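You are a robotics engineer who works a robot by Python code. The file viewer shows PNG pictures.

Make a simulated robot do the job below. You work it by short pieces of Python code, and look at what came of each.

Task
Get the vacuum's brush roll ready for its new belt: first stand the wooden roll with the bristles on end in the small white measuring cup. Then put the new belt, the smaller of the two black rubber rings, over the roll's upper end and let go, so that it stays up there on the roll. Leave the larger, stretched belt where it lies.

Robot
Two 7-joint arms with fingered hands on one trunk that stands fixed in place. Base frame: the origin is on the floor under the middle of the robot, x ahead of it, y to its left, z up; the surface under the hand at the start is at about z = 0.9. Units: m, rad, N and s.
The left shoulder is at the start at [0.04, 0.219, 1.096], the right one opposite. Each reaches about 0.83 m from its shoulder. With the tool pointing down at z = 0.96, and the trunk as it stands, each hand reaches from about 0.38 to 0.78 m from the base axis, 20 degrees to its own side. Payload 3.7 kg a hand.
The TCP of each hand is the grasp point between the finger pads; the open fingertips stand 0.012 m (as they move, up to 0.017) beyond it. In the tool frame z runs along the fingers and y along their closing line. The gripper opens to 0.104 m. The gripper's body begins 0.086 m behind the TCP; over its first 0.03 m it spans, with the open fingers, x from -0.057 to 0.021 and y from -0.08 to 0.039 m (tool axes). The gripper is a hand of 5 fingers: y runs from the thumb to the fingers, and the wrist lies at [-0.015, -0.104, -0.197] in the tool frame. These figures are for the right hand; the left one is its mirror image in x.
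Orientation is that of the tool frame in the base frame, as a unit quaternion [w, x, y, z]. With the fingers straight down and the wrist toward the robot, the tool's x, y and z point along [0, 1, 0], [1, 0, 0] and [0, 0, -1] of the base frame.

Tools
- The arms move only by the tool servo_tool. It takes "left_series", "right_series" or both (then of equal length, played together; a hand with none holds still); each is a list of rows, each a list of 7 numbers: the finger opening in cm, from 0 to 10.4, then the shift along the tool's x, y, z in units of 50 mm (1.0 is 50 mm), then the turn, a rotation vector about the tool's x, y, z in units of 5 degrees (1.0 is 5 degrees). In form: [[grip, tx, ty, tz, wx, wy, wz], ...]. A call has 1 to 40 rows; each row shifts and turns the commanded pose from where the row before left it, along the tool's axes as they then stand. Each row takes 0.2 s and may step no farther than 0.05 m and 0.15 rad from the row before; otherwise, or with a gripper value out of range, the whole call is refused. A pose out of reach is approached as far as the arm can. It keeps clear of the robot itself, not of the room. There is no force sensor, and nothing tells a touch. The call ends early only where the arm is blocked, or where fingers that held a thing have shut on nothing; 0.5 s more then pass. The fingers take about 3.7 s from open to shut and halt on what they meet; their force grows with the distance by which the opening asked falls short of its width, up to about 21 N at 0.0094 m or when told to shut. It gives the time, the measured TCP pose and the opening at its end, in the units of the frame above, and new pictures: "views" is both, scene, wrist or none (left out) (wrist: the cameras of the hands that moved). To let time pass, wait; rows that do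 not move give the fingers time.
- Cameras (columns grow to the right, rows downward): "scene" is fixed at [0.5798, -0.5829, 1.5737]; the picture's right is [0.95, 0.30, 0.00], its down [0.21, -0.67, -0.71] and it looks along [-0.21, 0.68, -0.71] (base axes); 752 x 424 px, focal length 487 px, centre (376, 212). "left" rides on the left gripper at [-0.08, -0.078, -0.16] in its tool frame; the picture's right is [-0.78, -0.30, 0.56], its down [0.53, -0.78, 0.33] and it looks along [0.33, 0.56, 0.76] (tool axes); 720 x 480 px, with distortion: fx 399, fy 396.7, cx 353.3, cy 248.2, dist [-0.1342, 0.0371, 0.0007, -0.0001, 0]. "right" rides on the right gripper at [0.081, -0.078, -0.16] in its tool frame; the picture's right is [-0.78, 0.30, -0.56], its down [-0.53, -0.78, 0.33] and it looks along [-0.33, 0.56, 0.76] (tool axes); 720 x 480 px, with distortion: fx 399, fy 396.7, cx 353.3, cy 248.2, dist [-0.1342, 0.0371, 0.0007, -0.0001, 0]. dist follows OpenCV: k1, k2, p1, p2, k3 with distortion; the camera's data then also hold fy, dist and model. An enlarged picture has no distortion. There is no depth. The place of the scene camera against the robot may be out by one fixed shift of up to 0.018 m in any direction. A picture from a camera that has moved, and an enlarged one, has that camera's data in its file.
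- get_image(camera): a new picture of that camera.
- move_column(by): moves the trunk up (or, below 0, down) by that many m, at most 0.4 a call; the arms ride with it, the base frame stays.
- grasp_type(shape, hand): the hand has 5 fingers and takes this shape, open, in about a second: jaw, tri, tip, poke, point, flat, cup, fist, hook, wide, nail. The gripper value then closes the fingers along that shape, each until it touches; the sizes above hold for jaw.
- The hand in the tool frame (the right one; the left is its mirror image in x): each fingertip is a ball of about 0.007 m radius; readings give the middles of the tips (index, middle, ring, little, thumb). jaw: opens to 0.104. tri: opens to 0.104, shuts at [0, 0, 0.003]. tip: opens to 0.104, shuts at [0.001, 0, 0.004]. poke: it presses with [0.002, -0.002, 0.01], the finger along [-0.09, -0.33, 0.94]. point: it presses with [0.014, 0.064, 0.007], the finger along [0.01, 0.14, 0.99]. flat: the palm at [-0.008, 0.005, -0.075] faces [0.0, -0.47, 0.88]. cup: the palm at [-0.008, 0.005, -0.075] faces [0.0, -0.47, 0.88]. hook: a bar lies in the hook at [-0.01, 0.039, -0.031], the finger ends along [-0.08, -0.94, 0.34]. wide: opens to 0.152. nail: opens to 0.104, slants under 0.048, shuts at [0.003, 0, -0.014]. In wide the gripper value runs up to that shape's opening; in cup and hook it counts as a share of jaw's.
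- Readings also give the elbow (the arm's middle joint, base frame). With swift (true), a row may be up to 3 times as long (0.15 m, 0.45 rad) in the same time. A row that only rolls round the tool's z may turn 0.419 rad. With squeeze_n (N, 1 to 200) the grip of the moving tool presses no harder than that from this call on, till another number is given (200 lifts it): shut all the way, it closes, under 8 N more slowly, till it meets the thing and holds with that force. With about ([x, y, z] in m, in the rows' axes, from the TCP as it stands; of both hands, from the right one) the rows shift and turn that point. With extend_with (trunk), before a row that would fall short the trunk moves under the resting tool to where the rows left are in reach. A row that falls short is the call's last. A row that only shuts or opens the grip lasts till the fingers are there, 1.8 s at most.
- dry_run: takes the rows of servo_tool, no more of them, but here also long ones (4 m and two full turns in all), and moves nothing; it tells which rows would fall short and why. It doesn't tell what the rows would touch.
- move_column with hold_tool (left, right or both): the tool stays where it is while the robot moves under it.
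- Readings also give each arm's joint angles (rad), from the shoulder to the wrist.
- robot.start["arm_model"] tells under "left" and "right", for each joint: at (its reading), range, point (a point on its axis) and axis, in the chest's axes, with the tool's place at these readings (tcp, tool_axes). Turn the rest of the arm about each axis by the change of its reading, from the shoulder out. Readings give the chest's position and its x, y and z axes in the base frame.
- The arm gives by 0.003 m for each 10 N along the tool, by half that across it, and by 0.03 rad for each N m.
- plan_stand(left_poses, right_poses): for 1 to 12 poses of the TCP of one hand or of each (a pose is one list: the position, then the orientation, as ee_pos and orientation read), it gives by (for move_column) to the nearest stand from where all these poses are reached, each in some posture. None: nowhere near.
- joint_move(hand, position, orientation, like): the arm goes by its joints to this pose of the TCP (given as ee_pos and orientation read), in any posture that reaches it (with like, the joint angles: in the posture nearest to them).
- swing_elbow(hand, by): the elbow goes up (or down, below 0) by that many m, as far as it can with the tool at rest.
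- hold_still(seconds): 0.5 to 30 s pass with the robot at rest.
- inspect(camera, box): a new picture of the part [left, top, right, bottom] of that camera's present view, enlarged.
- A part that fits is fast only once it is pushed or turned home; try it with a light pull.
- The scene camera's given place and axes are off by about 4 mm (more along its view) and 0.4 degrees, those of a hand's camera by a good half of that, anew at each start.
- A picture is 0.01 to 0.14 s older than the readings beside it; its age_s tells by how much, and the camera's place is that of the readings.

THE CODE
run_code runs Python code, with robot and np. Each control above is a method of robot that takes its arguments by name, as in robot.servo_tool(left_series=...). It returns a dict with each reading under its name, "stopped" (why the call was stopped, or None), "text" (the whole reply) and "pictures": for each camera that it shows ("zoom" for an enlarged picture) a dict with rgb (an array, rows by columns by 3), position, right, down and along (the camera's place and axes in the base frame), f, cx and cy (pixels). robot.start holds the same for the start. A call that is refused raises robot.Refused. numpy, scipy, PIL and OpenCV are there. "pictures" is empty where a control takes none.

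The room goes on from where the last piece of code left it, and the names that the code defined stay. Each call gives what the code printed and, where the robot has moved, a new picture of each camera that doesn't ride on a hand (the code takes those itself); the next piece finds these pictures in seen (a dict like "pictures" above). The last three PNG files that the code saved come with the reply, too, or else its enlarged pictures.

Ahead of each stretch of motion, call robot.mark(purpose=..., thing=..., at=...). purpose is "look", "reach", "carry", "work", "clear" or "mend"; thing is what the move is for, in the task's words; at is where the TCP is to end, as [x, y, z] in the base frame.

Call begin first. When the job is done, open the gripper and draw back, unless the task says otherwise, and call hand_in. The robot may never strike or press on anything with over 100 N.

Request:
begin()

```text
The code runs in /workdir/runs/start0.
t: 0.0
left_ee_pos: [0.518, 0.1771, 1.1703]
left_orientation: [0.0, 0.707, 0.707, -0.001]
left_gripper_width: 0.1038
left_shape: jaw
left_fingertips: [[-0.0054, 0.0584, 0.0033], [0.0105, 0.0588, 0.0031], [0.0273, 0.06, 0.0005], [0.0426, 0.0571, -0.0187], [0.0001, -0.0594, 0.0016]]
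left_joint angles: [1.74, 0.538, -0.848, 1.562, 1.121, -1.99, 0.777]
left_elbow: [0.3127, 0.3677, 1.158]
right_ee_pos: [0.3128, -0.1797, 1.2059]
right_orientation: [-0.002, 0.707, 0.707, -0.001]
right_gripper_width: 0.1038
right_shape: jaw
right_fingertips: [[0.006, 0.0574, 0.0027], [-0.011, 0.0595, 0.0044], [-0.0284, 0.0593, 0.0007], [-0.0424, 0.0569, -0.019], [-0.0002, -0.0593, 0.0021]]
right_joint angles: [2.243, 0.829, -1.077, 2.053, 1.841, -2.011, 1.29]
right_elbow: [0.2111, -0.4431, 1.2474]
trunk travel left (down, up): [-0.333, 0.138]
chest position: [0.0021, -0.0012, 1.0959]
chest axes: [[1.0, 0.0, -0.0016], [0.0, 1.0, 0.0002], [0.0016, -0.0002, 1.0]]
at 0 s; pictures: scene
```

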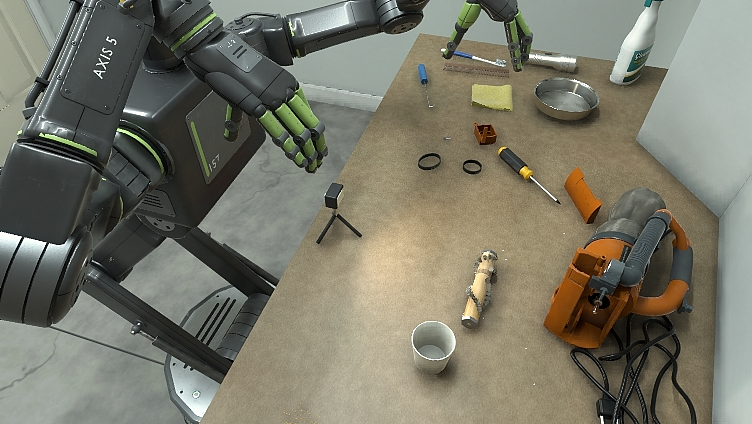

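```python
from PIL import Image
import json
print(robot.start.keys())
print(robot.start['arm_model'])
sc=robot.start['pictures']['scene']
print({k:v for k,v in sc.items() if k!='rgb'})
def save(p,name): Image.fromarray(np.asarray(p['rgb']).astype(np.uint8)).save(name)
z1=robot.inspect(camera='scene',box=[390,230,530,390])['pictures']['zoom']; save(z1,'z1.png')
z2=robot.inspect(camera='scene',box=[400,120,520,190])['pictures']['zoom']; save(z2,'z2.png')
print({k:v for k,v in z1.items() if k!='rgb'},z1['rgb'].shape)
print({k:v for k,v in z2.items() if k!='rgb'},z2['rgb'].shape)
```

```text
dict_keys(['stopped', 'text', 't', 'left_ee_pos', 'left_orientation', 'left_gripper_width', 'left_shape', 'left_fingertips', 'left_joint angles', 'left_elbow', 'right_ee_pos', 'right_orientation', 'right_gripper_width', 'right_shape', 'right_fingertips', 'right_joint angles', 'right_elbow', 'trunk travel left (down, up)', 'chest position', 'chest axes', 'pictures', 'arm_model'])
{'left': {'at': [1.7394, 0.53774, -0.84893, 1.56259, 1.1198, -1.98968, 0.77685], 'range': [[-1.15192, 2.96706], [-0.40143, 2.56563], [-2.56563, 2.56563], [0.03491, 2.51327], [-2.86234, 2.86234], [-2.00713, 2.00713], [-3.00197, 3.00197]], 'point': [[0.0383, 0.1509, 0.0006], [0.0383, 0.2194, 0.0006], [0.1189, 0.2681, 0.0144], [0.3121, 0.369, 0.061], [0.3547, 0.3194, 0.131], [0.4093, 0.1919, 0.2739], [0.4425, 0.1919, 0.2301]], 'axis': [[0.0, -1.0, 0.0002], [-0.1693, 0.0002, 0.9856], [-0.8464, -0.5123, -0.1452], [0.4607, -0.5677, -0.6823], [-0.274, 0.6402, -0.7177], [-0.559, -0.7133, -0.4228], [-0.6035, 0.0003, 0.7974]], 'slides': [False, False, False, False, False, False, False], 'tcp': [0.5141, 0.1768, 0.0769], 'tool_axes': [[0.0, 1.0, -0.0003], [1.0, 0.0, 0.0021], [0.0021, -0.0003, -1.0]]}, 'right': {'at': [2.24222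, 0.82868, -1.07739, 2.05251, 1.84167, -2.01062, 1.28962], 'range': [[-1.15192, 2.96706], [-0.40143, 2.56563], [-2.56563, 2.56563], [0.03491, 2.51327], [-2.86234, 2.86234], [-2.00713, 2.00713], [-3.00197, 3.00197]], 'point': [[0.0383, -0.1504, 0.0007], [0.0383, -0.2189, 0.0007], [0.0886, -0.289, 0.0408], [0.2102, -0.4407, 0.1499], [0.2162, -0.3668, 0.2106], [0.2049, -0.1938, 0.3084], [0.2381, -0.1938, 0.2645]], 'axis': [[0.0, -1.0, 0.0002], [0.6233, -0.0002, -0.782], [0.5285, -0.7369, 0.4214], [-0.8219, -0.32, 0.4712], [-0.0567, 0.8691, 0.4914], [0.766, -0.2778, 0.5797], [0.6035, 0.0003, -0.7973]], 'slides': [False, False, False, False, False, False, False], 'tcp': [0.3098, -0.1787, 0.1114], 'tool_axes': [[0.0002, 1.0, 0.0005], [1.0, -0.0002, 0.0021], [0.0021, 0.0005, -1.0]]}}
{'position': array([ 0.5798, -0.5829,  1.5737]), 'right': array([0.9531, 0.3026, 0.    ]), 'down': array([ 0.2135, -0.6724, -0.7087]), 'along': array([-0.2144,  0.6755, -0.7055]), 'f': 487.3, 'cx': 376.0, 'cy': 212.0, 'age_s': 0.086}
{'position': array([ 0.5798, -0.5829,  1.5737]), 'right': array([0.9531, 0.3026, 0.    ]), 'down': array([ 0.2135, -0.6724, -0.7087]), 'along': array([-0.2144,  0.6755, -0.7055]), 'f': 1291.3, 'cx': 153.4, 'cy': -47.7, 'age_s': 0.086} (424, 752, 3)
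{'position': array([ 0.5798, -0.5829,  1.5737]), 'right': array([0.9531, 0.3026, 0.    ]), 'down': array([ 0.2135, -0.6724, -0.7087]), 'along': array([-0.2144,  0.6755, -0.7055]), 'f': 2951.6, 'cx': -132.8, 'cy': 557.3, 'age_s': 0.086} (424, 752, 3)
at 0 s; pictures: z1.png, z2.png
```

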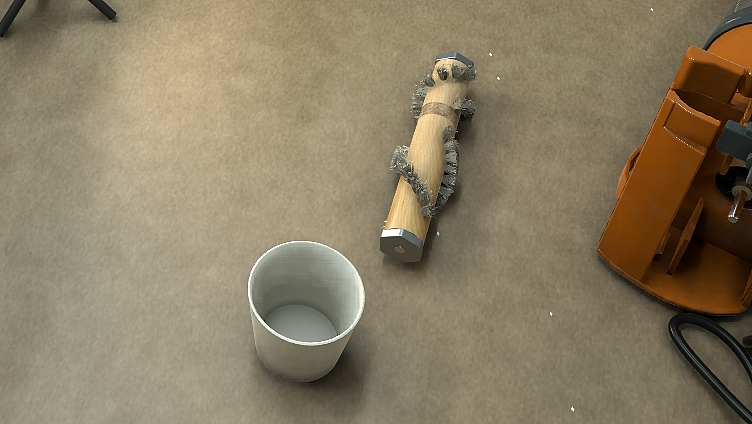

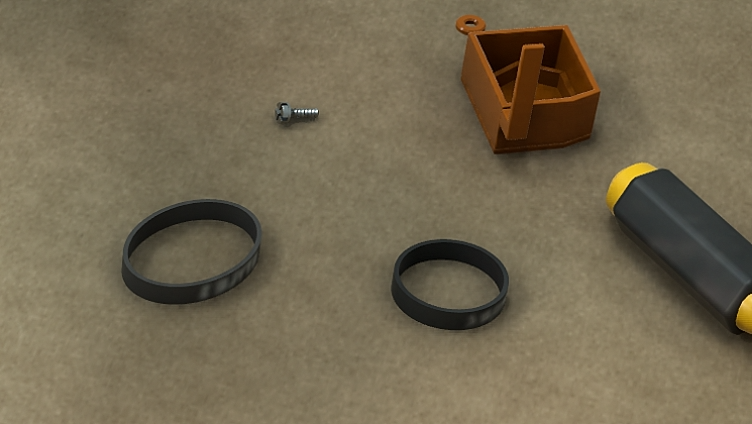

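```python
L0=robot.get_image(camera='left')['pictures']['left']; save(L0,'L0.png')
R0=robot.get_image(camera='right')['pictures']['right']; save(R0,'R0.png')
print({k:v for k,v in L0.items() if k!='rgb'})
print({k:v for k,v in R0.items() if k!='rgb'})
```

```text
{'position': array([0.4401, 0.0949, 1.3305]), 'right': array([-0.2971, -0.776 , -0.5563]), 'down': array([-0.7787,  0.5341, -0.3292]), 'along': array([ 0.5526,  0.3353, -0.7631]), 'f': 399.0, 'cx': 353.3, 'cy': 248.2, 'fy': 396.7, 'dist': array([-1.342e-01,  3.710e-02,  7.000e-04, -1.000e-04,  0.000e+00]), 'model': 'radial', 'age_s': 0.032}
{'position': array([ 0.2345, -0.0984,  1.3655]), 'right': array([ 0.2967, -0.7768,  0.5556]), 'down': array([-0.7776, -0.5342, -0.3317]), 'along': array([ 0.5544, -0.3336, -0.7625]), 'f': 399.0, 'cx': 353.3, 'cy': 248.2, 'fy': 396.7, 'dist': array([-1.342e-01,  3.710e-02,  7.000e-04, -1.000e-04,  0.000e+00]), 'model': 'radial', 'age_s': 0.029}
at 0 s; pictures: L0.png, R0.png
```

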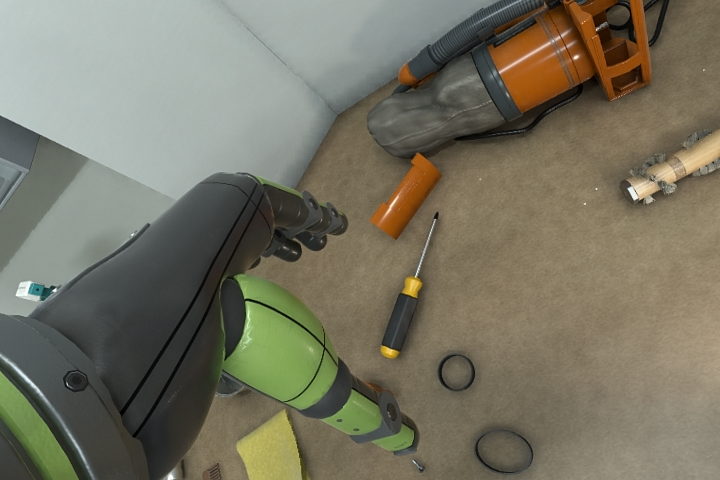

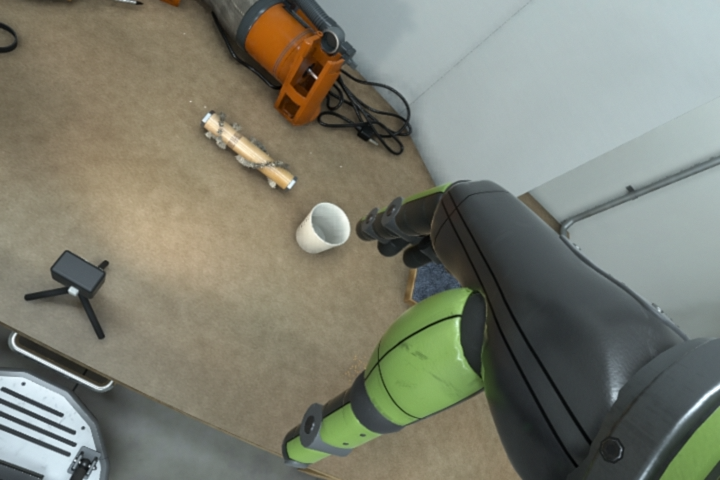

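```python
def zoom(cam,box,name):
    p=robot.inspect(camera=cam,box=box)['pictures']['zoom']; save(p,name); 
    print(name,p['rgb'].shape,{k:p[k] for k in ('f','cx','cy')}, p.get('fy'))
    return p
zs_roll=zoom('scene',[440,240,520,335],'a.png')
zr_roll=zoom('right',[190,100,310,200],'b.png')
zl_roll=zoom('left',[600,120,720,220],'c.png')
```

```text
a.png (424, 752, 3) {'f': 2174.9, 'cx': -88.2, 'cy': -125.0} None
b.png (482, 720, 3) {'f': 1800.2, 'cx': 842.3, 'cy': 701.8} None
c.png (482, 720, 3) {'f': 1673.4, 'cx': -1047.7, 'cy': 608.0} None
at 0 s; pictures: a.png, b.png, c.png
```

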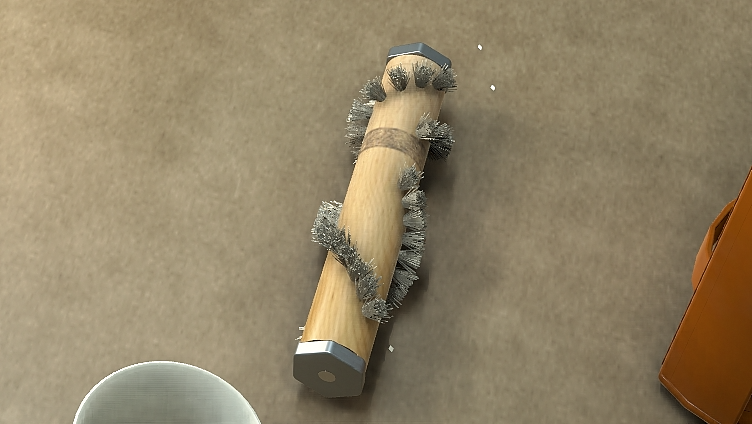

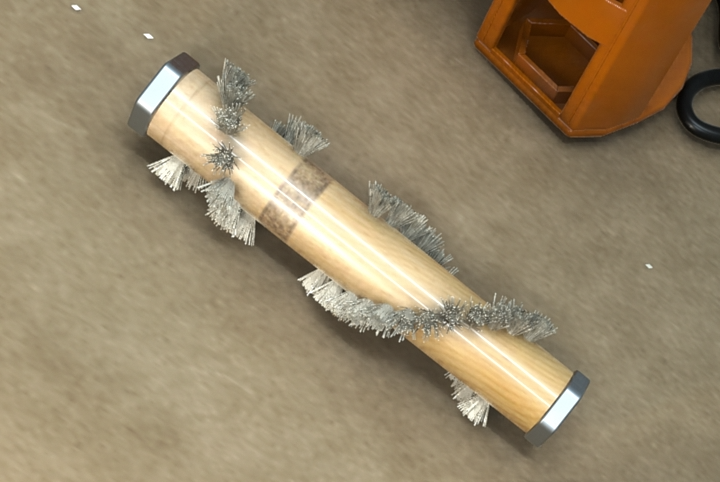

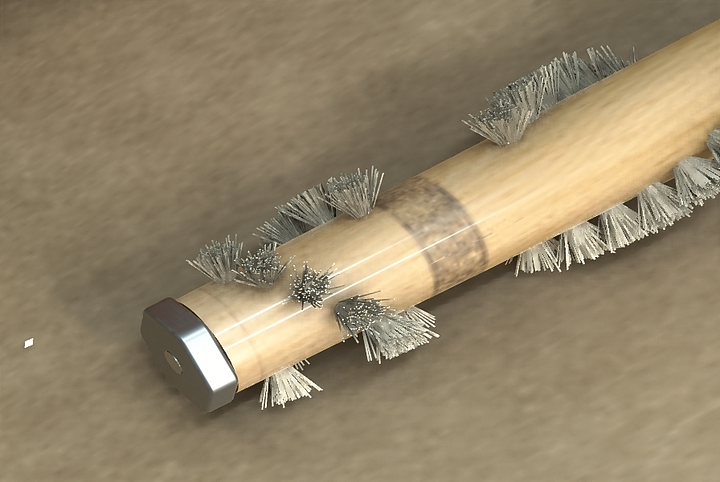

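```python
zs_cup=zoom('scene',[395,310,475,382],'a.png')
zr_cup=zoom('right',[270,190,380,265],'b.png')
zl_belt=zoom('left',[400,335,520,415],'c.png')
```

```text
a.png (424, 752, 3) {'f': 2869.6, 'cx': 28.6, 'cy': -577.1} None
b.png (482, 720, 3) {'f': 2528.9, 'cx': 541.4, 'cy': 374.5} None
c.png (482, 720, 3) {'f': 2193.6, 'cx': -249.8, 'cy': -483.8} None
at 0 s; pictures: a.png, b.png, c.png
```

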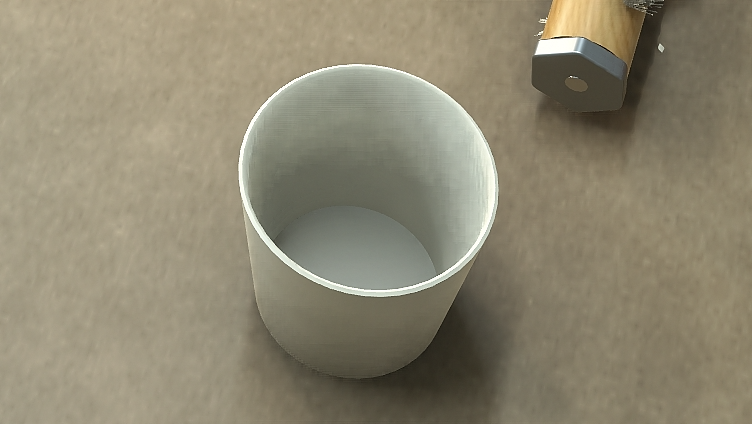

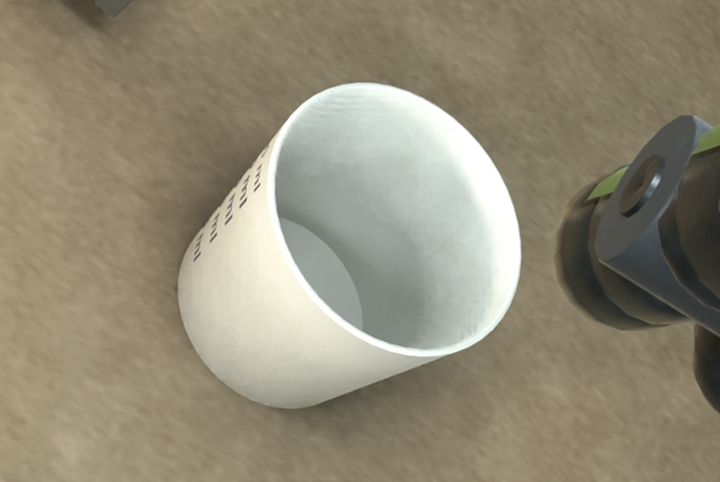

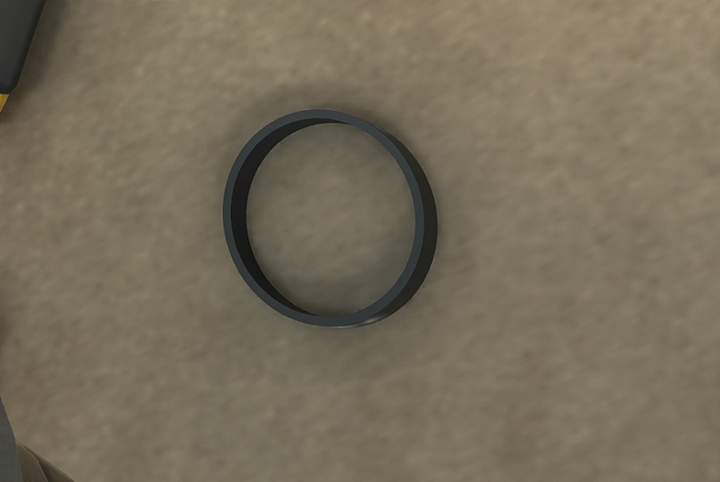

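```python
import cv2
from scipy.spatial.transform import Rotation as Rot
from scipy.optimize import least_squares
np.set_printoptions(precision=4,suppress=True,linewidth=160)
def ray(p,u,v):
    fx=p['f']; fy=p.get('fy') or fx
    if p.get('dist') is not None:
        K=np.array([[fx,0,p['cx']],[0,fy,p['cy']],[0,0,1]])
        x,y=cv2.undistortPoints(np.array([[[u,v]]],float),K,np.array(p['dist'])).ravel()
    else: x=(u-p['cx'])/fx; y=(v-p['cy'])/fy
    d=np.array(p['right'])*x+np.array(p['down'])*y+np.array(p['along'])
    return np.array(p['position'],float),d/np.linalg.norm(d)
def onz(p,u,v,z):
    o,d=ray(p,u,v); return o+d*(z-o[2])/d[2]
def proj(p,X):
    X=np.atleast_2d(X)-np.array(p['position'])
    c=np.stack([X@np.array(p['right']),X@np.array(p['down']),X@np.array(p['along'])],1)
    fx=p['f']; fy=p.get('fy') or fx
    x=c[:,0]/c[:,2]; y=c[:,1]/c[:,2]
    if p.get('dist') is not None:
        k1,k2,p1,p2,k3=p['dist']; r2=x*x+y*y; s=1+k1*r2+k2*r2*r2+k3*r2**3
        x,y=x*s+2*p1*x*y+p2*(r2+2*x*x), y*s+p1*(r2+2*y*y)+2*p2*x*y
    return np.stack([fx*x+p['cx'],fy*y+p['cy']],1)
def tri(*obs):
    A=np.zeros((3,3));b=np.zeros(3);rs=[]
    for p,u,v in obs:
        o,d=ray(p,u,v);M=np.eye(3)-np.outer(d,d);A+=M;b+=M@o;rs.append((o,M))
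    X=np.linalg.solve(A,b)
    return X,np.array([np.linalg.norm(M@(X-o)) for o,M in rs])
print(zr_roll['along'],zl_roll['along'])
print(tri((zs_roll,480,47),(zr_roll,76,7.5),(L0,584.3,204.3)))
print(tri((zr_roll,76,7.5),(L0,584.3,204.3)))
print(tri((zs_roll,492.5,87.5),(zr_roll,148.5,36),(zl_roll,29,343)))
print(tri((zr_roll,148.5,36),(zl_roll,29,343)))
print(tri((zs_roll,492.5,87.5),(zr_roll,148.5,36)))
print(tri((zs_roll,492.5,87.5),(zl_roll,29,343)))
print(tri((z1,551,314),(zr_roll,648.5,266)))
for p,u,v in [(zs_roll,492.5,87.5),(zr_roll,148.5,36),(zl_roll,29,343),(z1,551,314),(zr_roll,648.5,266)]: print(onz(p,u,v,0.9))
print('belt',tri((z2,451.5,276),(zl_belt,324,217)))
print('cup',tri((zs_cup,368,180),(zr_cup,395,220)))
```

```text
[ 0.5544 -0.3336 -0.7625] [ 0.5526  0.3353 -0.7631]
(array([0.6209, 0.0154, 0.9133]), array([0.008 , 0.0097, 0.0021]))
(array([0.6324, 0.0127, 0.8893]), array([0.0001, 0.0001]))
(array([ 0.6282, -0.0039,  0.9134]), array([0.0078, 0.0096, 0.0021]))
(array([ 0.6398, -0.0075,  0.8899]), array([0.0001, 0.0001]))
(array([ 0.6264, -0.0063,  0.916 ]), array([0.0086, 0.0086]))
(array([ 0.6292, -0.0004,  0.9187]), array([0.0023, 0.0023]))
(array([ 0.6754, -0.1673,  0.9145]), array([0.0082, 0.0082]))
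[0.6328 0.0176 0.9   ]
[ 0.6311 -0.0094  0.9   ]
[ 0.6353 -0.0052  0.9   ]
[ 0.6833 -0.1504  0.9   ]
[ 0.6804 -0.1741  0.9   ]
belt (array([0.531 , 0.2138, 0.9364]), array([0.0031, 0.0031]))
cup (array([ 0.5434, -0.2262,  0.9666]), array([0.008, 0.008]))
at 0 s; pictures: none, as the robot has not moved
```

```python
from PIL import ImageDraw
def Rq(q): return Rot.from_quat([q[1],q[2],q[3],q[0]]).as_matrix()
def qR(R):
    q=Rot.from_matrix(R).as_quat(); return [q[3],q[0],q[1],q[2]]
def tips(st,h): return np.array(st[h+'_ee_pos'])+np.array(st[h+'_fingertips'])@Rq(st[h+'_orientation']).T
def overlay(p,name,pts=None,rad=None,lines=None,scale=1):
    im=Image.fromarray(np.asarray(p['rgb']).astype(np.uint8))
    if scale!=1: im=im.resize((im.width*scale,im.height*scale),Image.BICUBIC)
    d=ImageDraw.Draw(im)
    if pts is not None:
        for X in np.atleast_2d(pts):
            u,v=proj(p,X)[0]*scale
            r=2 if rad is None else scale*p['f']*rad/((X-p['position'])@p['along'])
            d.ellipse([u-r,v-r,u+r,v+r],outline=(255,0,0))
    for L in (lines or []):
        uv=proj(p,np.array(L))*scale; d.line([tuple(a) for a in uv],fill=(255,0,0))
    im.save(name)
st=robot.start
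zs_rh=zoom('scene',[215,105,335,180],'a.png'); overlay(zs_rh,'a.png',tips(st,'right'),0.007)
zs_lh=zoom('scene',[430,15,545,80],'b.png'); overlay(zs_lh,'b.png',tips(st,'left'),0.007)
overlay(R0,'c.png',tips(st,'right'),0.007)
print(proj(zs_rh,tips(st,'right')));print(proj(zs_lh,tips(st,'left')))
```

```text
a.png (424, 752, 3) {'f': 2754.8, 'cx': 947.0, 'cy': 604.9} None
b.png (424, 752, 3) {'f': 3178.6, 'cx': -351.3, 'cy': 1285.0} None
[[588.0371 334.7612]
 [566.1597 392.7939]
 [529.5158 432.083 ]
 [478.4453 398.865 ]
 [ 83.2656 245.4554]]
[[545.9331 408.7338]
 [554.6691 377.9363]
 [568.6243 338.1898]
 [578.9319 239.5656]
 [ 89.7505 321.8956]]
at 0 s; pictures: a.png, b.png, c.png
```

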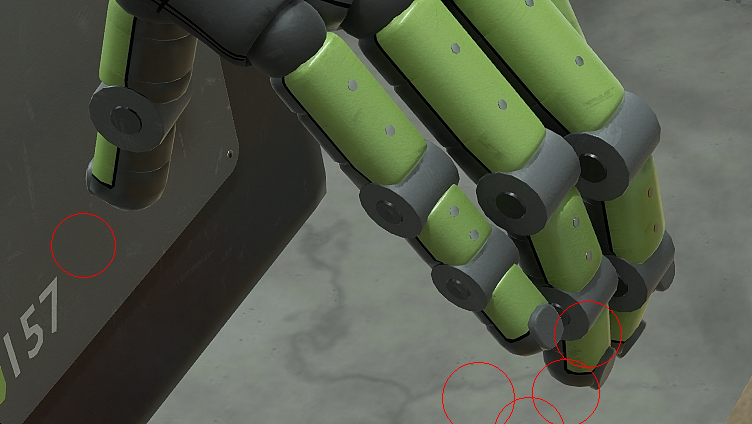

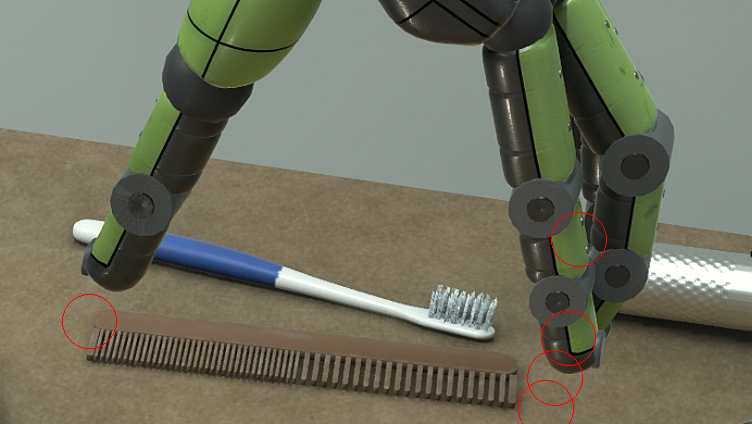

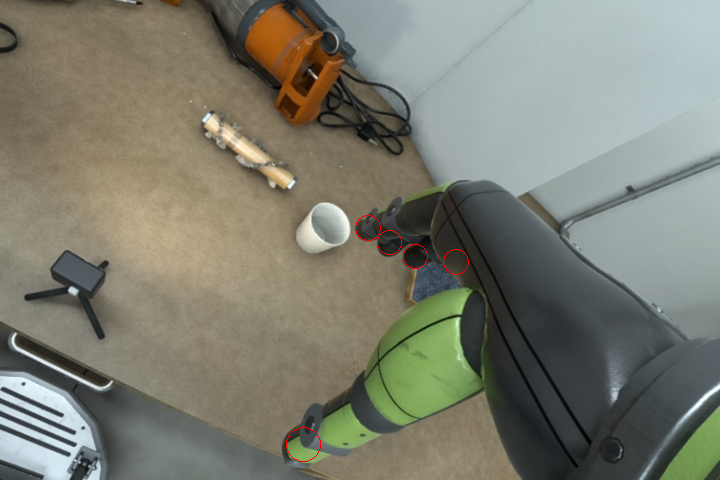

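```python
def rect(p,x0,x1,y0,y1,z,res=0.0005):
    xs=np.arange(x0,x1,res); ys=np.arange(y0,y1,res)
    X,Y=np.meshgrid(xs,ys)
    uv=proj(p,np.stack([X.ravel(),Y.ravel(),np.full(X.size,z)],1)).reshape(*X.shape,2).astype(np.float32)-0.5
    im=cv2.remap(np.asarray(p['rgb']).astype(np.uint8),uv[...,0],uv[...,1],cv2.INTER_LINEAR)
    h,w=p['rgb'].shape[:2]
    ok=(uv[...,0]>1)&(uv[...,0]<w-2)&(uv[...,1]>1)&(uv[...,1]<h-2)
    return im,ok
def corr(p,c):
    q=dict(p); R=Rot.from_rotvec(c[3:6]).as_matrix()
    q['position']=np.array(p['position'])+c[:3]
    for k in('right','down','along'): q[k]=R@np.array(p[k])
    return q
def zat(cam,base,X,half):
    u,v=proj(base,X)[0]; h,w=base['rgb'].shape[:2]
    r=base['f']*half/((np.array(X)-base['position'])@base['along'])
    box=[max(0,u-r*1.4),max(0,v-r),min(w,u+r*1.4),min(h,v+r)]
    if not(5<u<w-5 and 5<v<h-5): return None
    return robot.inspect(camera=cam,box=[int(round(b)) for b in box])['pictures']['zoom']
cs0=np.r_[-0.007*sc['right']+0.015*sc['down'],0,0,0]
scC=corr(sc,cs0)
def hp(im):
    g=cv2.cvtColor(im,cv2.COLOR_RGB2GRAY).astype(np.float32)
    return cv2.GaussianBlur(g,(0,0),1.5)-cv2.GaussianBlur(g,(0,0),8)
matches=[]
z0=0.892
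for (x,y) in [(0.45,0.12),(0.55,0.10),(0.63,0.06),(0.5,0.02),(0.68,0.0),(0.68,-0.17),(0.45,-0.12),(0.42,-0.25),(0.65,-0.25),(0.42,0.17),(0.58,0.18),(0.68,0.27),(0.72,0.33),(0.47,0.30),(0.5,-0.05),(0.70,0.08),(0.36,-0.18)]:
    X=np.array([x,y,z0]); vs={}
    for cam,base in(('scene',scC),('left',L0),('right',R0)):
        p=zat(cam,base,X,0.04)
        if p is not None: vs[cam]=p
    rs={c:rect(corr(p,cs0) if c=='scene' else p,x-0.03,x+0.03,y-0.03,y+0.03,z0) for c,p in vs.items()}
    if 'scene' not in rs: continue
    T=hp(rs['scene'][0])[25:95,25:95]
    obs=[('scene',vs['scene'],*proj(corr(vs['scene'],cs0),X)[0])]
    for c in rs:
        if c=='scene' or rs[c][1][20:100,20:100].mean()<0.98: continue
        m=cv2.matchTemplate(hp(rs[c][0]),T,cv2.TM_CCOEFF_NORMED)
        j,i=np.unravel_index(m.argmax(),m.shape)
        if 0<i<m.shape[1]-1 and 0<j<m.shape[0]-1:
            di=0.5*(m[j,i-1]-m[j,i+1])/(m[j,i-1]-2*m[j,i]+m[j,i+1]); dj=0.5*(m[j-1,i]-m[j+1,i])/(m[j-1,i]-2*m[j,i]+m[j+1,i])
            d=np.array([(i+di-25)*0.0005,(j+dj-25)*0.0005,0])
            print((x,y),c,round(float(m.max()),2),d)
            if m.max()>0.55: obs.append((c,vs[c],*proj(vs[c],X+d)[0]))
    if len(obs)>1: matches.append((X,obs))
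```

```text
(0.45, 0.12) left 0.96 [ 0.0085 -0.0117  0.    ]
(0.45, 0.12) right 0.97 [ 0.0071 -0.011   0.    ]
(0.55, 0.1) left 0.96 [ 0.0086 -0.0107  0.    ]
(0.55, 0.1) right 0.97 [ 0.0078 -0.0106  0.    ]
(0.63, 0.06) left 0.97 [ 0.0093 -0.0097  0.    ]
(0.63, 0.06) right 0.98 [ 0.0085 -0.0103  0.    ]
(0.5, 0.02) left 0.96 [ 0.009  -0.0106  0.    ]
(0.5, 0.02) right 0.97 [ 0.0071 -0.0108  0.    ]
(0.68, 0.0) left 0.97 [ 0.0098 -0.009   0.    ]
(0.68, 0.0) right 0.98 [ 0.009  -0.0103  0.    ]
(0.68, -0.17) right 0.92 [ 0.0086 -0.0114  0.    ]
(0.45, -0.12) right 0.99 [ 0.0059 -0.0111  0.    ]
(0.42, -0.25) right 0.98 [ 0.0051 -0.0114  0.    ]
(0.65, -0.25) right 0.98 [ 0.0076 -0.0115  0.    ]
(0.58, 0.18) left 0.98 [ 0.0085 -0.0109  0.    ]
(0.58, 0.18) right 0.98 [ 0.0084 -0.0105  0.    ]
(0.68, 0.27) left 0.98 [ 0.0085 -0.0106  0.    ]
(0.72, 0.33) left 0.98 [ 0.0083 -0.0106  0.    ]
(0.5, -0.05) right 0.97 [ 0.0066 -0.0109  0.    ]
(0.7, 0.08) left 0.98 [ 0.0094 -0.0092  0.    ]
(0.7, 0.08) right 0.98 [ 0.0093 -0.0101  0.    ]
(0.36, -0.18) right 0.97 [ 0.0049 -0.0113  0.    ]
at 0 s; pictures: 053_zoom.png, 054_zoom.png, 055_zoom.png
```

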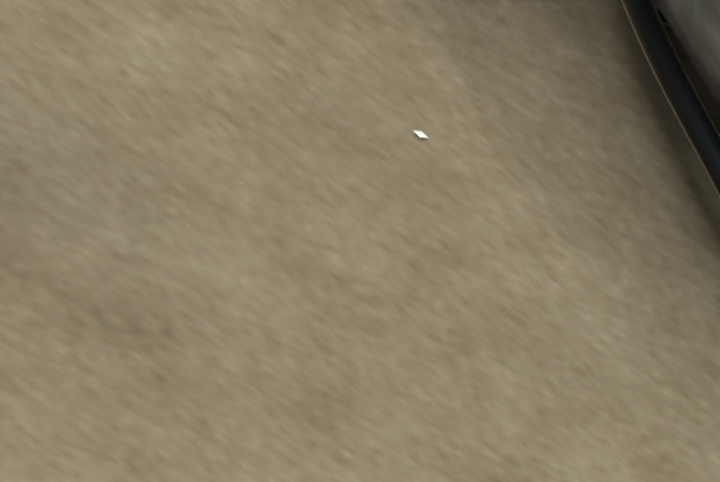

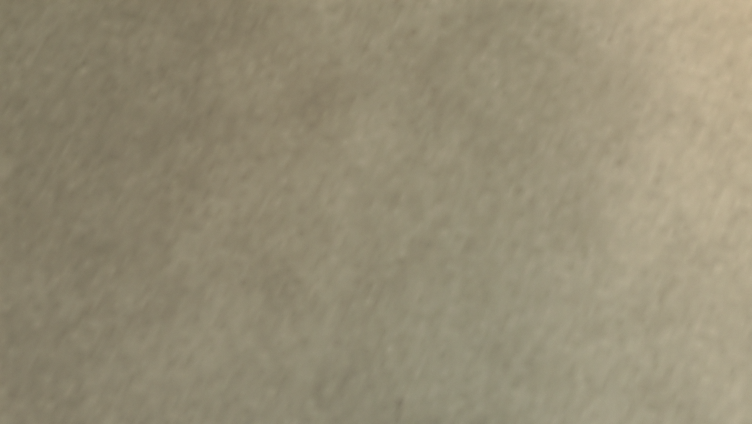

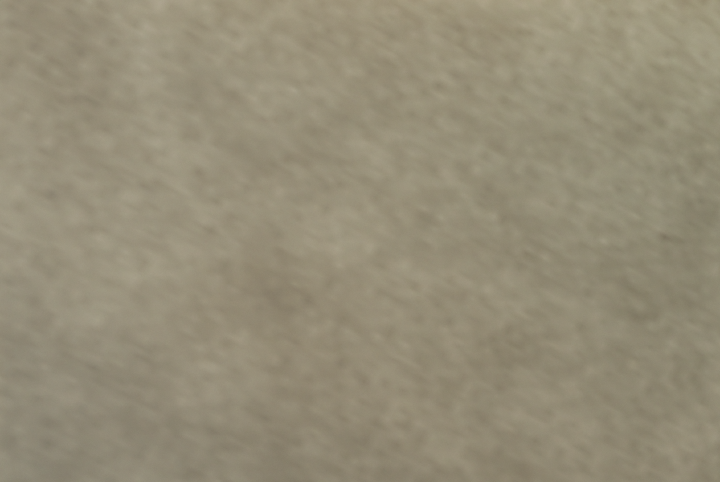

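```python
tR=tips(st,'right'); tL=tips(st,'left')
tipobs=[('scene',zs_rh,tR[4],125,178,0.0015),('scene',zs_lh,tL[4],116,263,0.0015),('scene',zs_lh,tL[0],570,346,0.0015)]
def camc(p,c):
    # correction given in the camera's own axes
    A=np.stack([p['right'],p['down'],p['along']],1)
    return corr(p,np.r_[A@c[:3],A@c[3:]])
idx={'scene':0,'left':6,'right':12}
def perp(p,X,u,v):
    uv=proj(p,X)[0]; dep=(X-p['position'])@p['along']
    return (uv-[u,v])*dep/p['f']
def BA(matches,tipobs):
    def res(w):
        r=[]; zt=w[18]
        for k,(X,obs) in enumerate(matches):
            P=np.array([w[19+2*k],w[20+2*k],zt])
            for c,p,u,v in obs: r+=list(perp(camc(p,w[idx[c]:idx[c]+6]),P,u,v)/0.0003)
        for c,p,X,u,v,s in tipobs: r+=list(perp(camc(p,w[idx[c]:idx[c]+6]),X,u,v)/s)
        r+=list(w[0:3]/0.011)+list(w[3:6]/np.radians(0.3))
        for o in(6,12): r+=list(w[o:o+3]/0.002)+list(w[o+3:o+6]/np.radians(0.22))
        return np.array(r)
    w0=np.r_[np.zeros(18),0.895,np.array([m[0][:2] for m in matches]).ravel()]
    s=least_squares(res,w0,x_scale=0.001)
    cov=np.linalg.inv(s.jac.T@s.jac)
    return s,np.sqrt(np.diag(cov))
s,sd=BA(matches,tipobs); W=s.x
print(s.cost*2,len(s.fun)-len(W)); print(W[:18].reshape(3,6),W[18]); print(sd[:18].reshape(3,6),sd[18:23]); print(s.fun[-24:])
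def C(p,cam): return camc(p,W[idx[cam]:idx[cam]+6])
a=zoom('right',[340,190,450,280],'a.png'); overlay(C(a,'right'),'a.png',tR,0.007)
b=zoom('left',[260,190,370,270],'b.png'); overlay(C(b,'left'),'b.png',tL,0.007)
overlay(C(zs_lh,'scene'),'c.png',tL,0.007)
```

```text
16.297092325663073 49
[[-0.0074  0.0101 -0.0061 -0.0093  0.001  -0.0018]
 [-0.0003  0.0017 -0.0042 -0.0003  0.0028  0.0032]
 [-0.0007 -0.0019 -0.0002  0.0001 -0.0009 -0.0036]] 0.8986039328653206
[[0.0023 0.0016 0.0029 0.0015 0.0027 0.0018]
 [0.0014 0.0015 0.0011 0.0027 0.0026 0.0024]
 [0.0015 0.0012 0.0011 0.002  0.0019 0.002 ]] [0.0022 0.0009 0.0019 0.0011 0.0019]
[-0.4534 -0.3795 -0.2091 -0.7575 -0.141  -0.1366 -0.6751  0.9175 -0.5504 -1.7837  0.1991 -0.3516 -0.1707  0.84   -2.105  -0.0679  0.7258  0.8237 -0.3517
 -0.925  -0.1151  0.0243 -0.2281 -0.9377]
a.png (482, 720, 3) {'f': 2104.4, 'cx': 137.2, 'cy': 312.1} None
b.png (482, 720, 3) {'f': 2365.9, 'cx': 589.6, 'cy': 350.9} None
at 0 s; pictures: a.png, b.png, c.png
```

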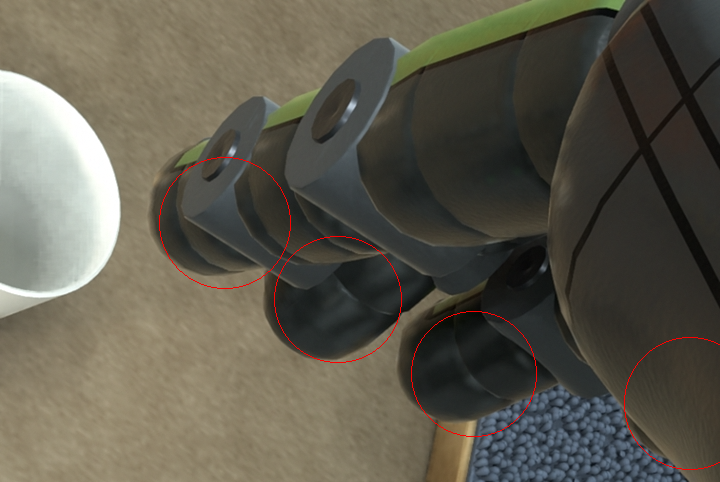

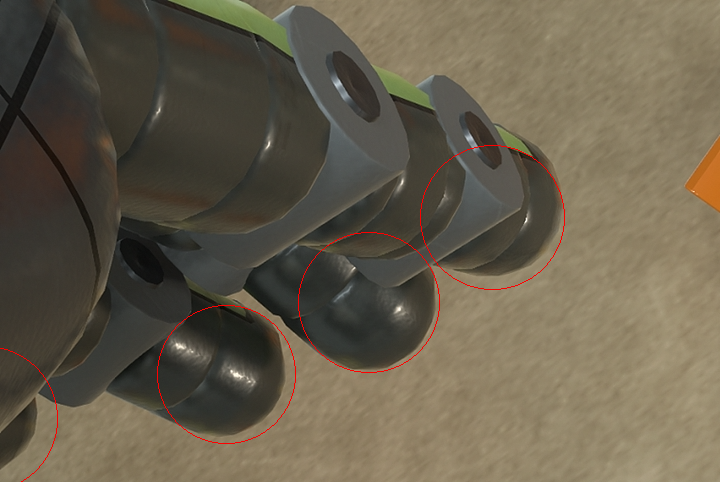

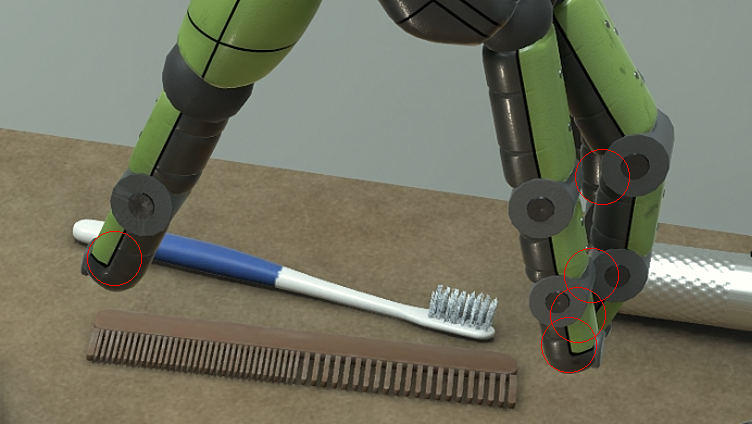

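```python
nomR=np.array([[0.006,0.059,0.003],[-0.011,0.059,0.004],[-0.028,0.06,0],[-0.043,0.057,-0.019],[0,-0.06,0.002]]); nomL=nomR*[-1,1,1]
tRn=(np.array(st['right_ee_pos'])+nomR@Rq(st['right_orientation']).T+tR)/2
tLn=(np.array(st['left_ee_pos'])+nomL@Rq(st['left_orientation']).T+tL)/2
tipobs2=tipobs+[('right',a,tRn[1],326,296,0.001),('right',a,tRn[2],460,362,0.001),('right',a,tRn[0],215,210,0.001),('left',b,tLn[1],366,303,0.001),('left',b,tLn[2],219,369,0.001),('left',b,tLn[0],490,204,0.001)]
s,sd=BA(matches,tipobs2); W=s.x
print(W[:18].reshape(3,6),W[18],sd[18]); ZT=W[18]
# circle fit from edge points
def circ(c,r,n=200,R=np.eye(3)):
    t=np.linspace(0,2*np.pi,n); return np.array(c)+r*np.stack([np.cos(t),np.sin(t),0*t],1)@R.T
def fitcirc(obs,x0,zfix=None):
    def res(w):
        z=w[3] if zfix is None else zfix
        return [np.linalg.norm(onz(p,u,v,z)[:2]-w[:2])-w[2] for p,pts in obs for u,v in pts]
    s=least_squares(res,x0,x_scale=0.001); return s.x,np.abs(s.fun).max()
cs,cr=C(zs_cup,'scene'),C(zr_cup,'right')
rim,e=fitcirc([(cs,[(239,172),(358,64),(498,188),(378,297)]),(cr,[(267,190),(362,83),(521,255),(422,357)])],[0.55,-0.23,0.03,0.96]); print('rim',rim,e)
bot,e=fitcirc([(cs,[(358,378),(300,362),(268,332),(410,361)]),(cr,[(178,290),(290,408),(200,356),(240,394)])],[0.55,-0.23,0.03,0.9],ZT); print('bot',bot,e)
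fl,e=fitcirc([(cs,[(345,206),(300,217),(280,240),(400,224),(432,262)]),(cr,[(283,218),(320,237),(350,276),(362,320)])],[0.55,-0.23,0.03,0.9]); print('floor',fl,e)
bl,bs=C(zl_belt,'left'),C(z2,'scene')
belt,e=fitcirc([(bl,[(223,212),(319,109.5),(425,222),(330,326)]),(bs,[(393.5,271),(446,239),(509.5,278),(457,311)])],[0.54,0.23,0.02,0.91]); print('belt',belt,e)
print('belt inner',fitcirc([(bl,[(232,212),(319,118),(415,222),(330,316)])],[0.54,0.23,0.02,0.91],belt[3]))
print('belt bottom',fitcirc([(bl,[(437,226),(345,328)]),(bs,[(455,330),(392,291),(500,312)])],[0.54,0.23,0.02,0.91],ZT))
overlay(cs,'a.png',lines=[circ([*rim[:2],rim[3]],rim[2]),circ([*bot[:2],ZT],bot[2]),circ([*fl[:2],fl[3]],fl[2])])
overlay(cr,'b.png',lines=[circ([*rim[:2],rim[3]],rim[2]),circ([*bot[:2],ZT],bot[2]),circ([*fl[:2],fl[3]],fl[2])])
overlay(bs,'c.png',lines=[circ([*belt[:2],belt[3]],belt[2]),circ([*belt[:2],ZT],belt[2])])
rs_,rr_,rl_=C(zs_roll,'scene'),C(zr_roll,'right'),C(zl_roll,'left')
for z in (0.913,0.916,0.919,0.922):
    print(z,'near',onz(rs_,326.5,376.5,z),onz(rr_,563,412,z),'far',onz(rl_,173,362,z),onz(rr_,157,89,z))
```

```text
[[-0.0068  0.0107 -0.008  -0.0092 -0.0002 -0.0021]
 [-0.      0.0022 -0.0048  0.0008  0.003   0.0016]
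 [ 0.0004 -0.0012 -0.0006  0.0003 -0.0011 -0.0044]] 0.898466350690421 0.0015606249930138875
rim [ 0.5477 -0.2341  0.0311  0.9534] 0.00022818292795375242
bot [ 0.5476 -0.2342  0.024   0.9   ] 0.00024637734763915953
floor [ 0.5481 -0.2338  0.0214  0.9013] 0.0003975578765478688
belt [0.5309 0.2211 0.0198 0.9074] 0.0003692240215543846
belt inner (array([0.5309, 0.2211, 0.0181, 0.91  ]), np.float64(3.607495048630824e-05))
belt bottom (array([0.5309, 0.2216, 0.0196, 0.91  ]), np.float64(0.00017166160780832454))
0.913 near [ 0.5917 -0.1672  0.913 ] [ 0.5956 -0.1696  0.913 ] far [ 0.6038 -0.0227  0.913 ] [ 0.6054 -0.0214  0.913 ]
0.916 near [ 0.5917 -0.1692  0.916 ] [ 0.5932 -0.1691  0.916 ] far [ 0.6026 -0.0218  0.916 ] [ 0.603 -0.022  0.916]
0.919 near [ 0.5916 -0.1711  0.919 ] [ 0.5908 -0.1686  0.919 ] far [ 0.6014 -0.021   0.919 ] [ 0.6005 -0.0225  0.919 ]
0.922 near [ 0.5915 -0.1731  0.922 ] [ 0.5884 -0.1682  0.922 ] far [ 0.6002 -0.0202  0.922 ] [ 0.5981 -0.023   0.922 ]
at 0 s; pictures: a.png, b.png, c.png
```

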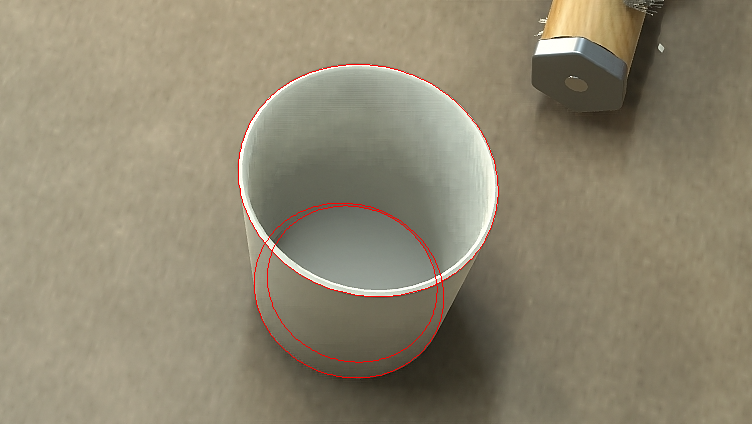

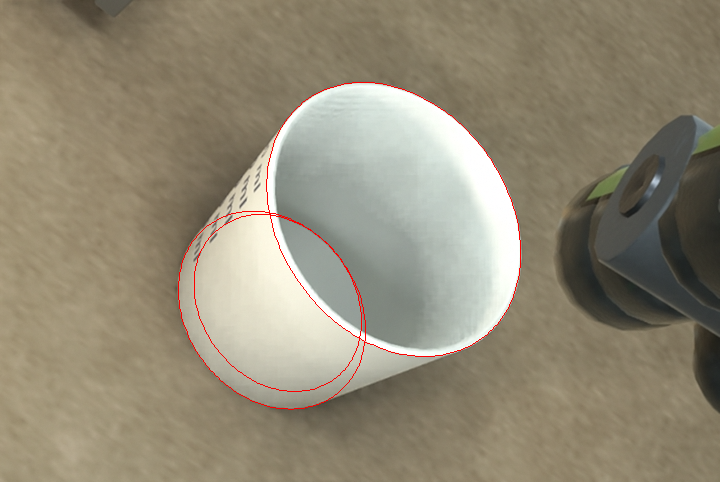

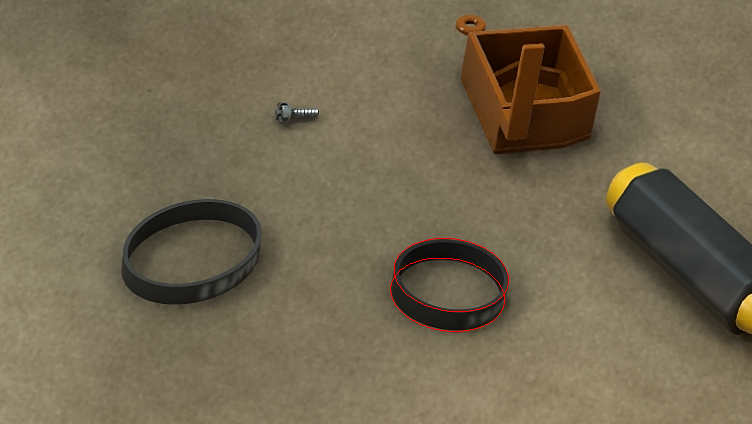

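```python
a1=zoom('right',[195,105,255,160],'a.png'); a2=zoom('right',[240,140,302,195],'b.png')
a3=zoom('scene',[455,245,510,330],'c.png')
```

```text
a.png (482, 720, 3) {'f': 3213.6, 'cx': 1424.8, 'cy': 1207.6} None
b.png (482, 720, 3) {'f': 3346.8, 'cx': 1061.5, 'cy': 933.0} None
c.png (424, 752, 3) {'f': 2430.7, 'cx': -155.2, 'cy': -164.6} None
at 0 s; pictures: a.png, b.png, c.png
```

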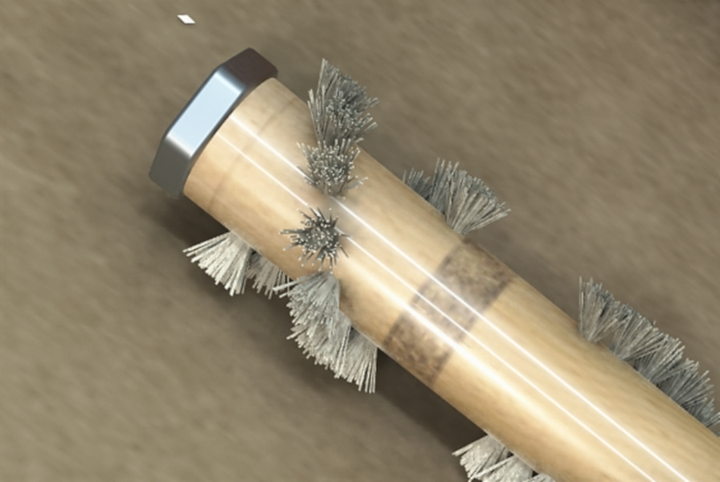

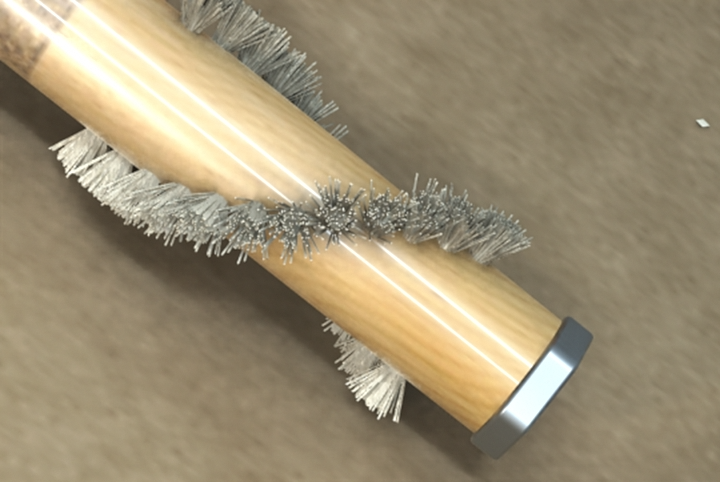

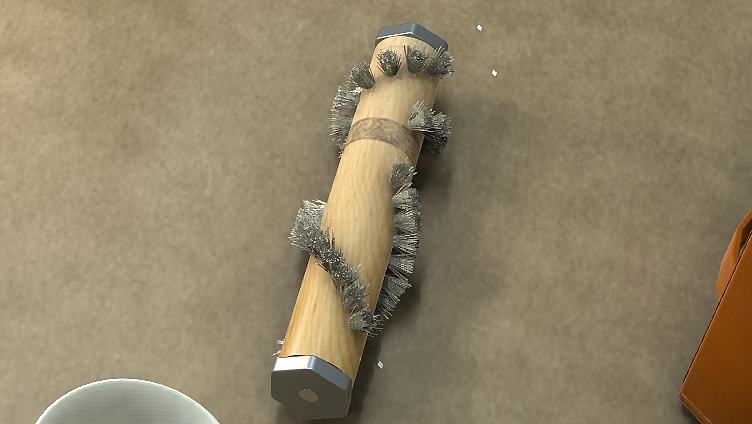

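```python
A1,A2,A3=C(a1,'right'),C(a2,'right'),C(a3,'scene')
edge=[(A1,[(185,194),(273,77),(382,345),(435,385),(514,277),(570,322),(390,176)]),(A2,[(472,430),(562,320),(300,289),(370,166)]),(A3,[(282,352),(353,377),(340,160),(330,195),(376,47),(303,275)]),(rl_,[(180,297),(240,389),(420,175),(488,269),(700,30)])]
def raydist(p,u,v,P,Q):
    o,d=ray(p,u,v); n=np.cross(d,Q-P); n/=np.linalg.norm(n); return abs((P-o)@n)
def res(w):
    P,Q=w[:3],w[3:6]
    r=[raydist(p,u,v,P,Q)-w[6] for p,pts in edge for u,v in pts]
    r+=list(perp(rl_,P,173,362))+list(perp(A3,Q,308.5,395))
    return r
s=least_squares(res,[0.6025,-0.022,0.917,0.5917,-0.169,0.917,0.0125],x_scale=0.001); print(s.x,np.abs(s.fun).max())
RP,RQ,RR=s.x[:3],s.x[3:6],s.x[6]; RL=np.linalg.norm(RP-RQ); ax=(RP-RQ)/RL; print(RL,ax)
side=np.cross(ax,[0,0,1]); side/=np.linalg.norm(side); up=np.cross(side,ax)
def RX(sv,th,r): return RP-ax*sv+r*(np.cos(th)*up+np.sin(th)*side)
rows=[]
for p in (rr_,A3,rl_):
    S,TH=np.meshgrid(np.arange(0,0.15,0.000125),np.radians(np.arange(-140,140,1)))
    X=RP-S[...,None]*ax+0.0165*(np.cos(TH)[...,None]*up+np.sin(TH)[...,None]*side)
    uv=proj(p,X.reshape(-1,3)).reshape(*S.shape,2).astype(np.float32)
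    im=cv2.remap(np.asarray(p['rgb']).astype(np.uint8),uv[...,0],uv[...,1],cv2.INTER_LINEAR)
    im[50]=im[140]=im[230]=[255,0,0]; im[:,::80]=[0,0,255]; rows.append(im)
Image.fromarray(np.vstack(rows)).save('a.png')
for uv in [(250,48),(149,177),(172,197)]: print('hex',raydist(A1,*uv,RP,RQ))
for uv in [(325,59),(183,252),(374,392),(510,210),(582,278)]: 
    print('tuft',raydist(A1,*uv,RP,RQ))
scC=C(sc,'scene'); R0C=C(R0,'right'); L0C=C(L0,'left')
print('tripod',tri((scC,334,187),(R0C,78,271)),[onz(scC,*uv,ZT) for uv in[(318,242),(360,236)]])
print('vac',[onz(scC,*uv,ZT) for uv in[(544,325),(595,352),(572,352)]], 'screwdriver',[onz(scC,*uv,ZT+0.012) for uv in[(501,150),(528,175)]],'old belt',onz(scC,429,161,ZT+0.004),'cap',onz(scC,485,138,ZT+0.005))
```

```text
[ 0.6016 -0.0213  0.918   0.5914 -0.1702  0.918   0.0116] 0.0005392082540594135
0.1492480889984159 [ 0.068   0.9977 -0.0006]
hex 0.013106259617507533
hex 0.013389201886200281
hex 0.013635053677349442
tuft 0.01936305277876917
tuft 0.019570722382957626
tuft 0.01837788079361234
tuft 0.0192922263774826
tuft 0.018069267844384597
tripod (array([ 0.3221, -0.0357,  1.0098]), array([0.0016, 0.0016])) [array([ 0.2987, -0.0706,  0.8985]), array([ 0.367 , -0.0333,  0.8985])]
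vac [array([ 0.7053, -0.1227,  0.8985]), array([ 0.7822, -0.147 ,  0.8985]), array([ 0.7491, -0.1577,  0.8985])] screwdriver [array([0.5816, 0.288 , 0.9105]), array([0.6456, 0.2216, 0.9105])] old belt [0.4391 0.213  0.9025] cap [0.5413 0.3303 0.9035]
at 0 s; pictures: a.png
```

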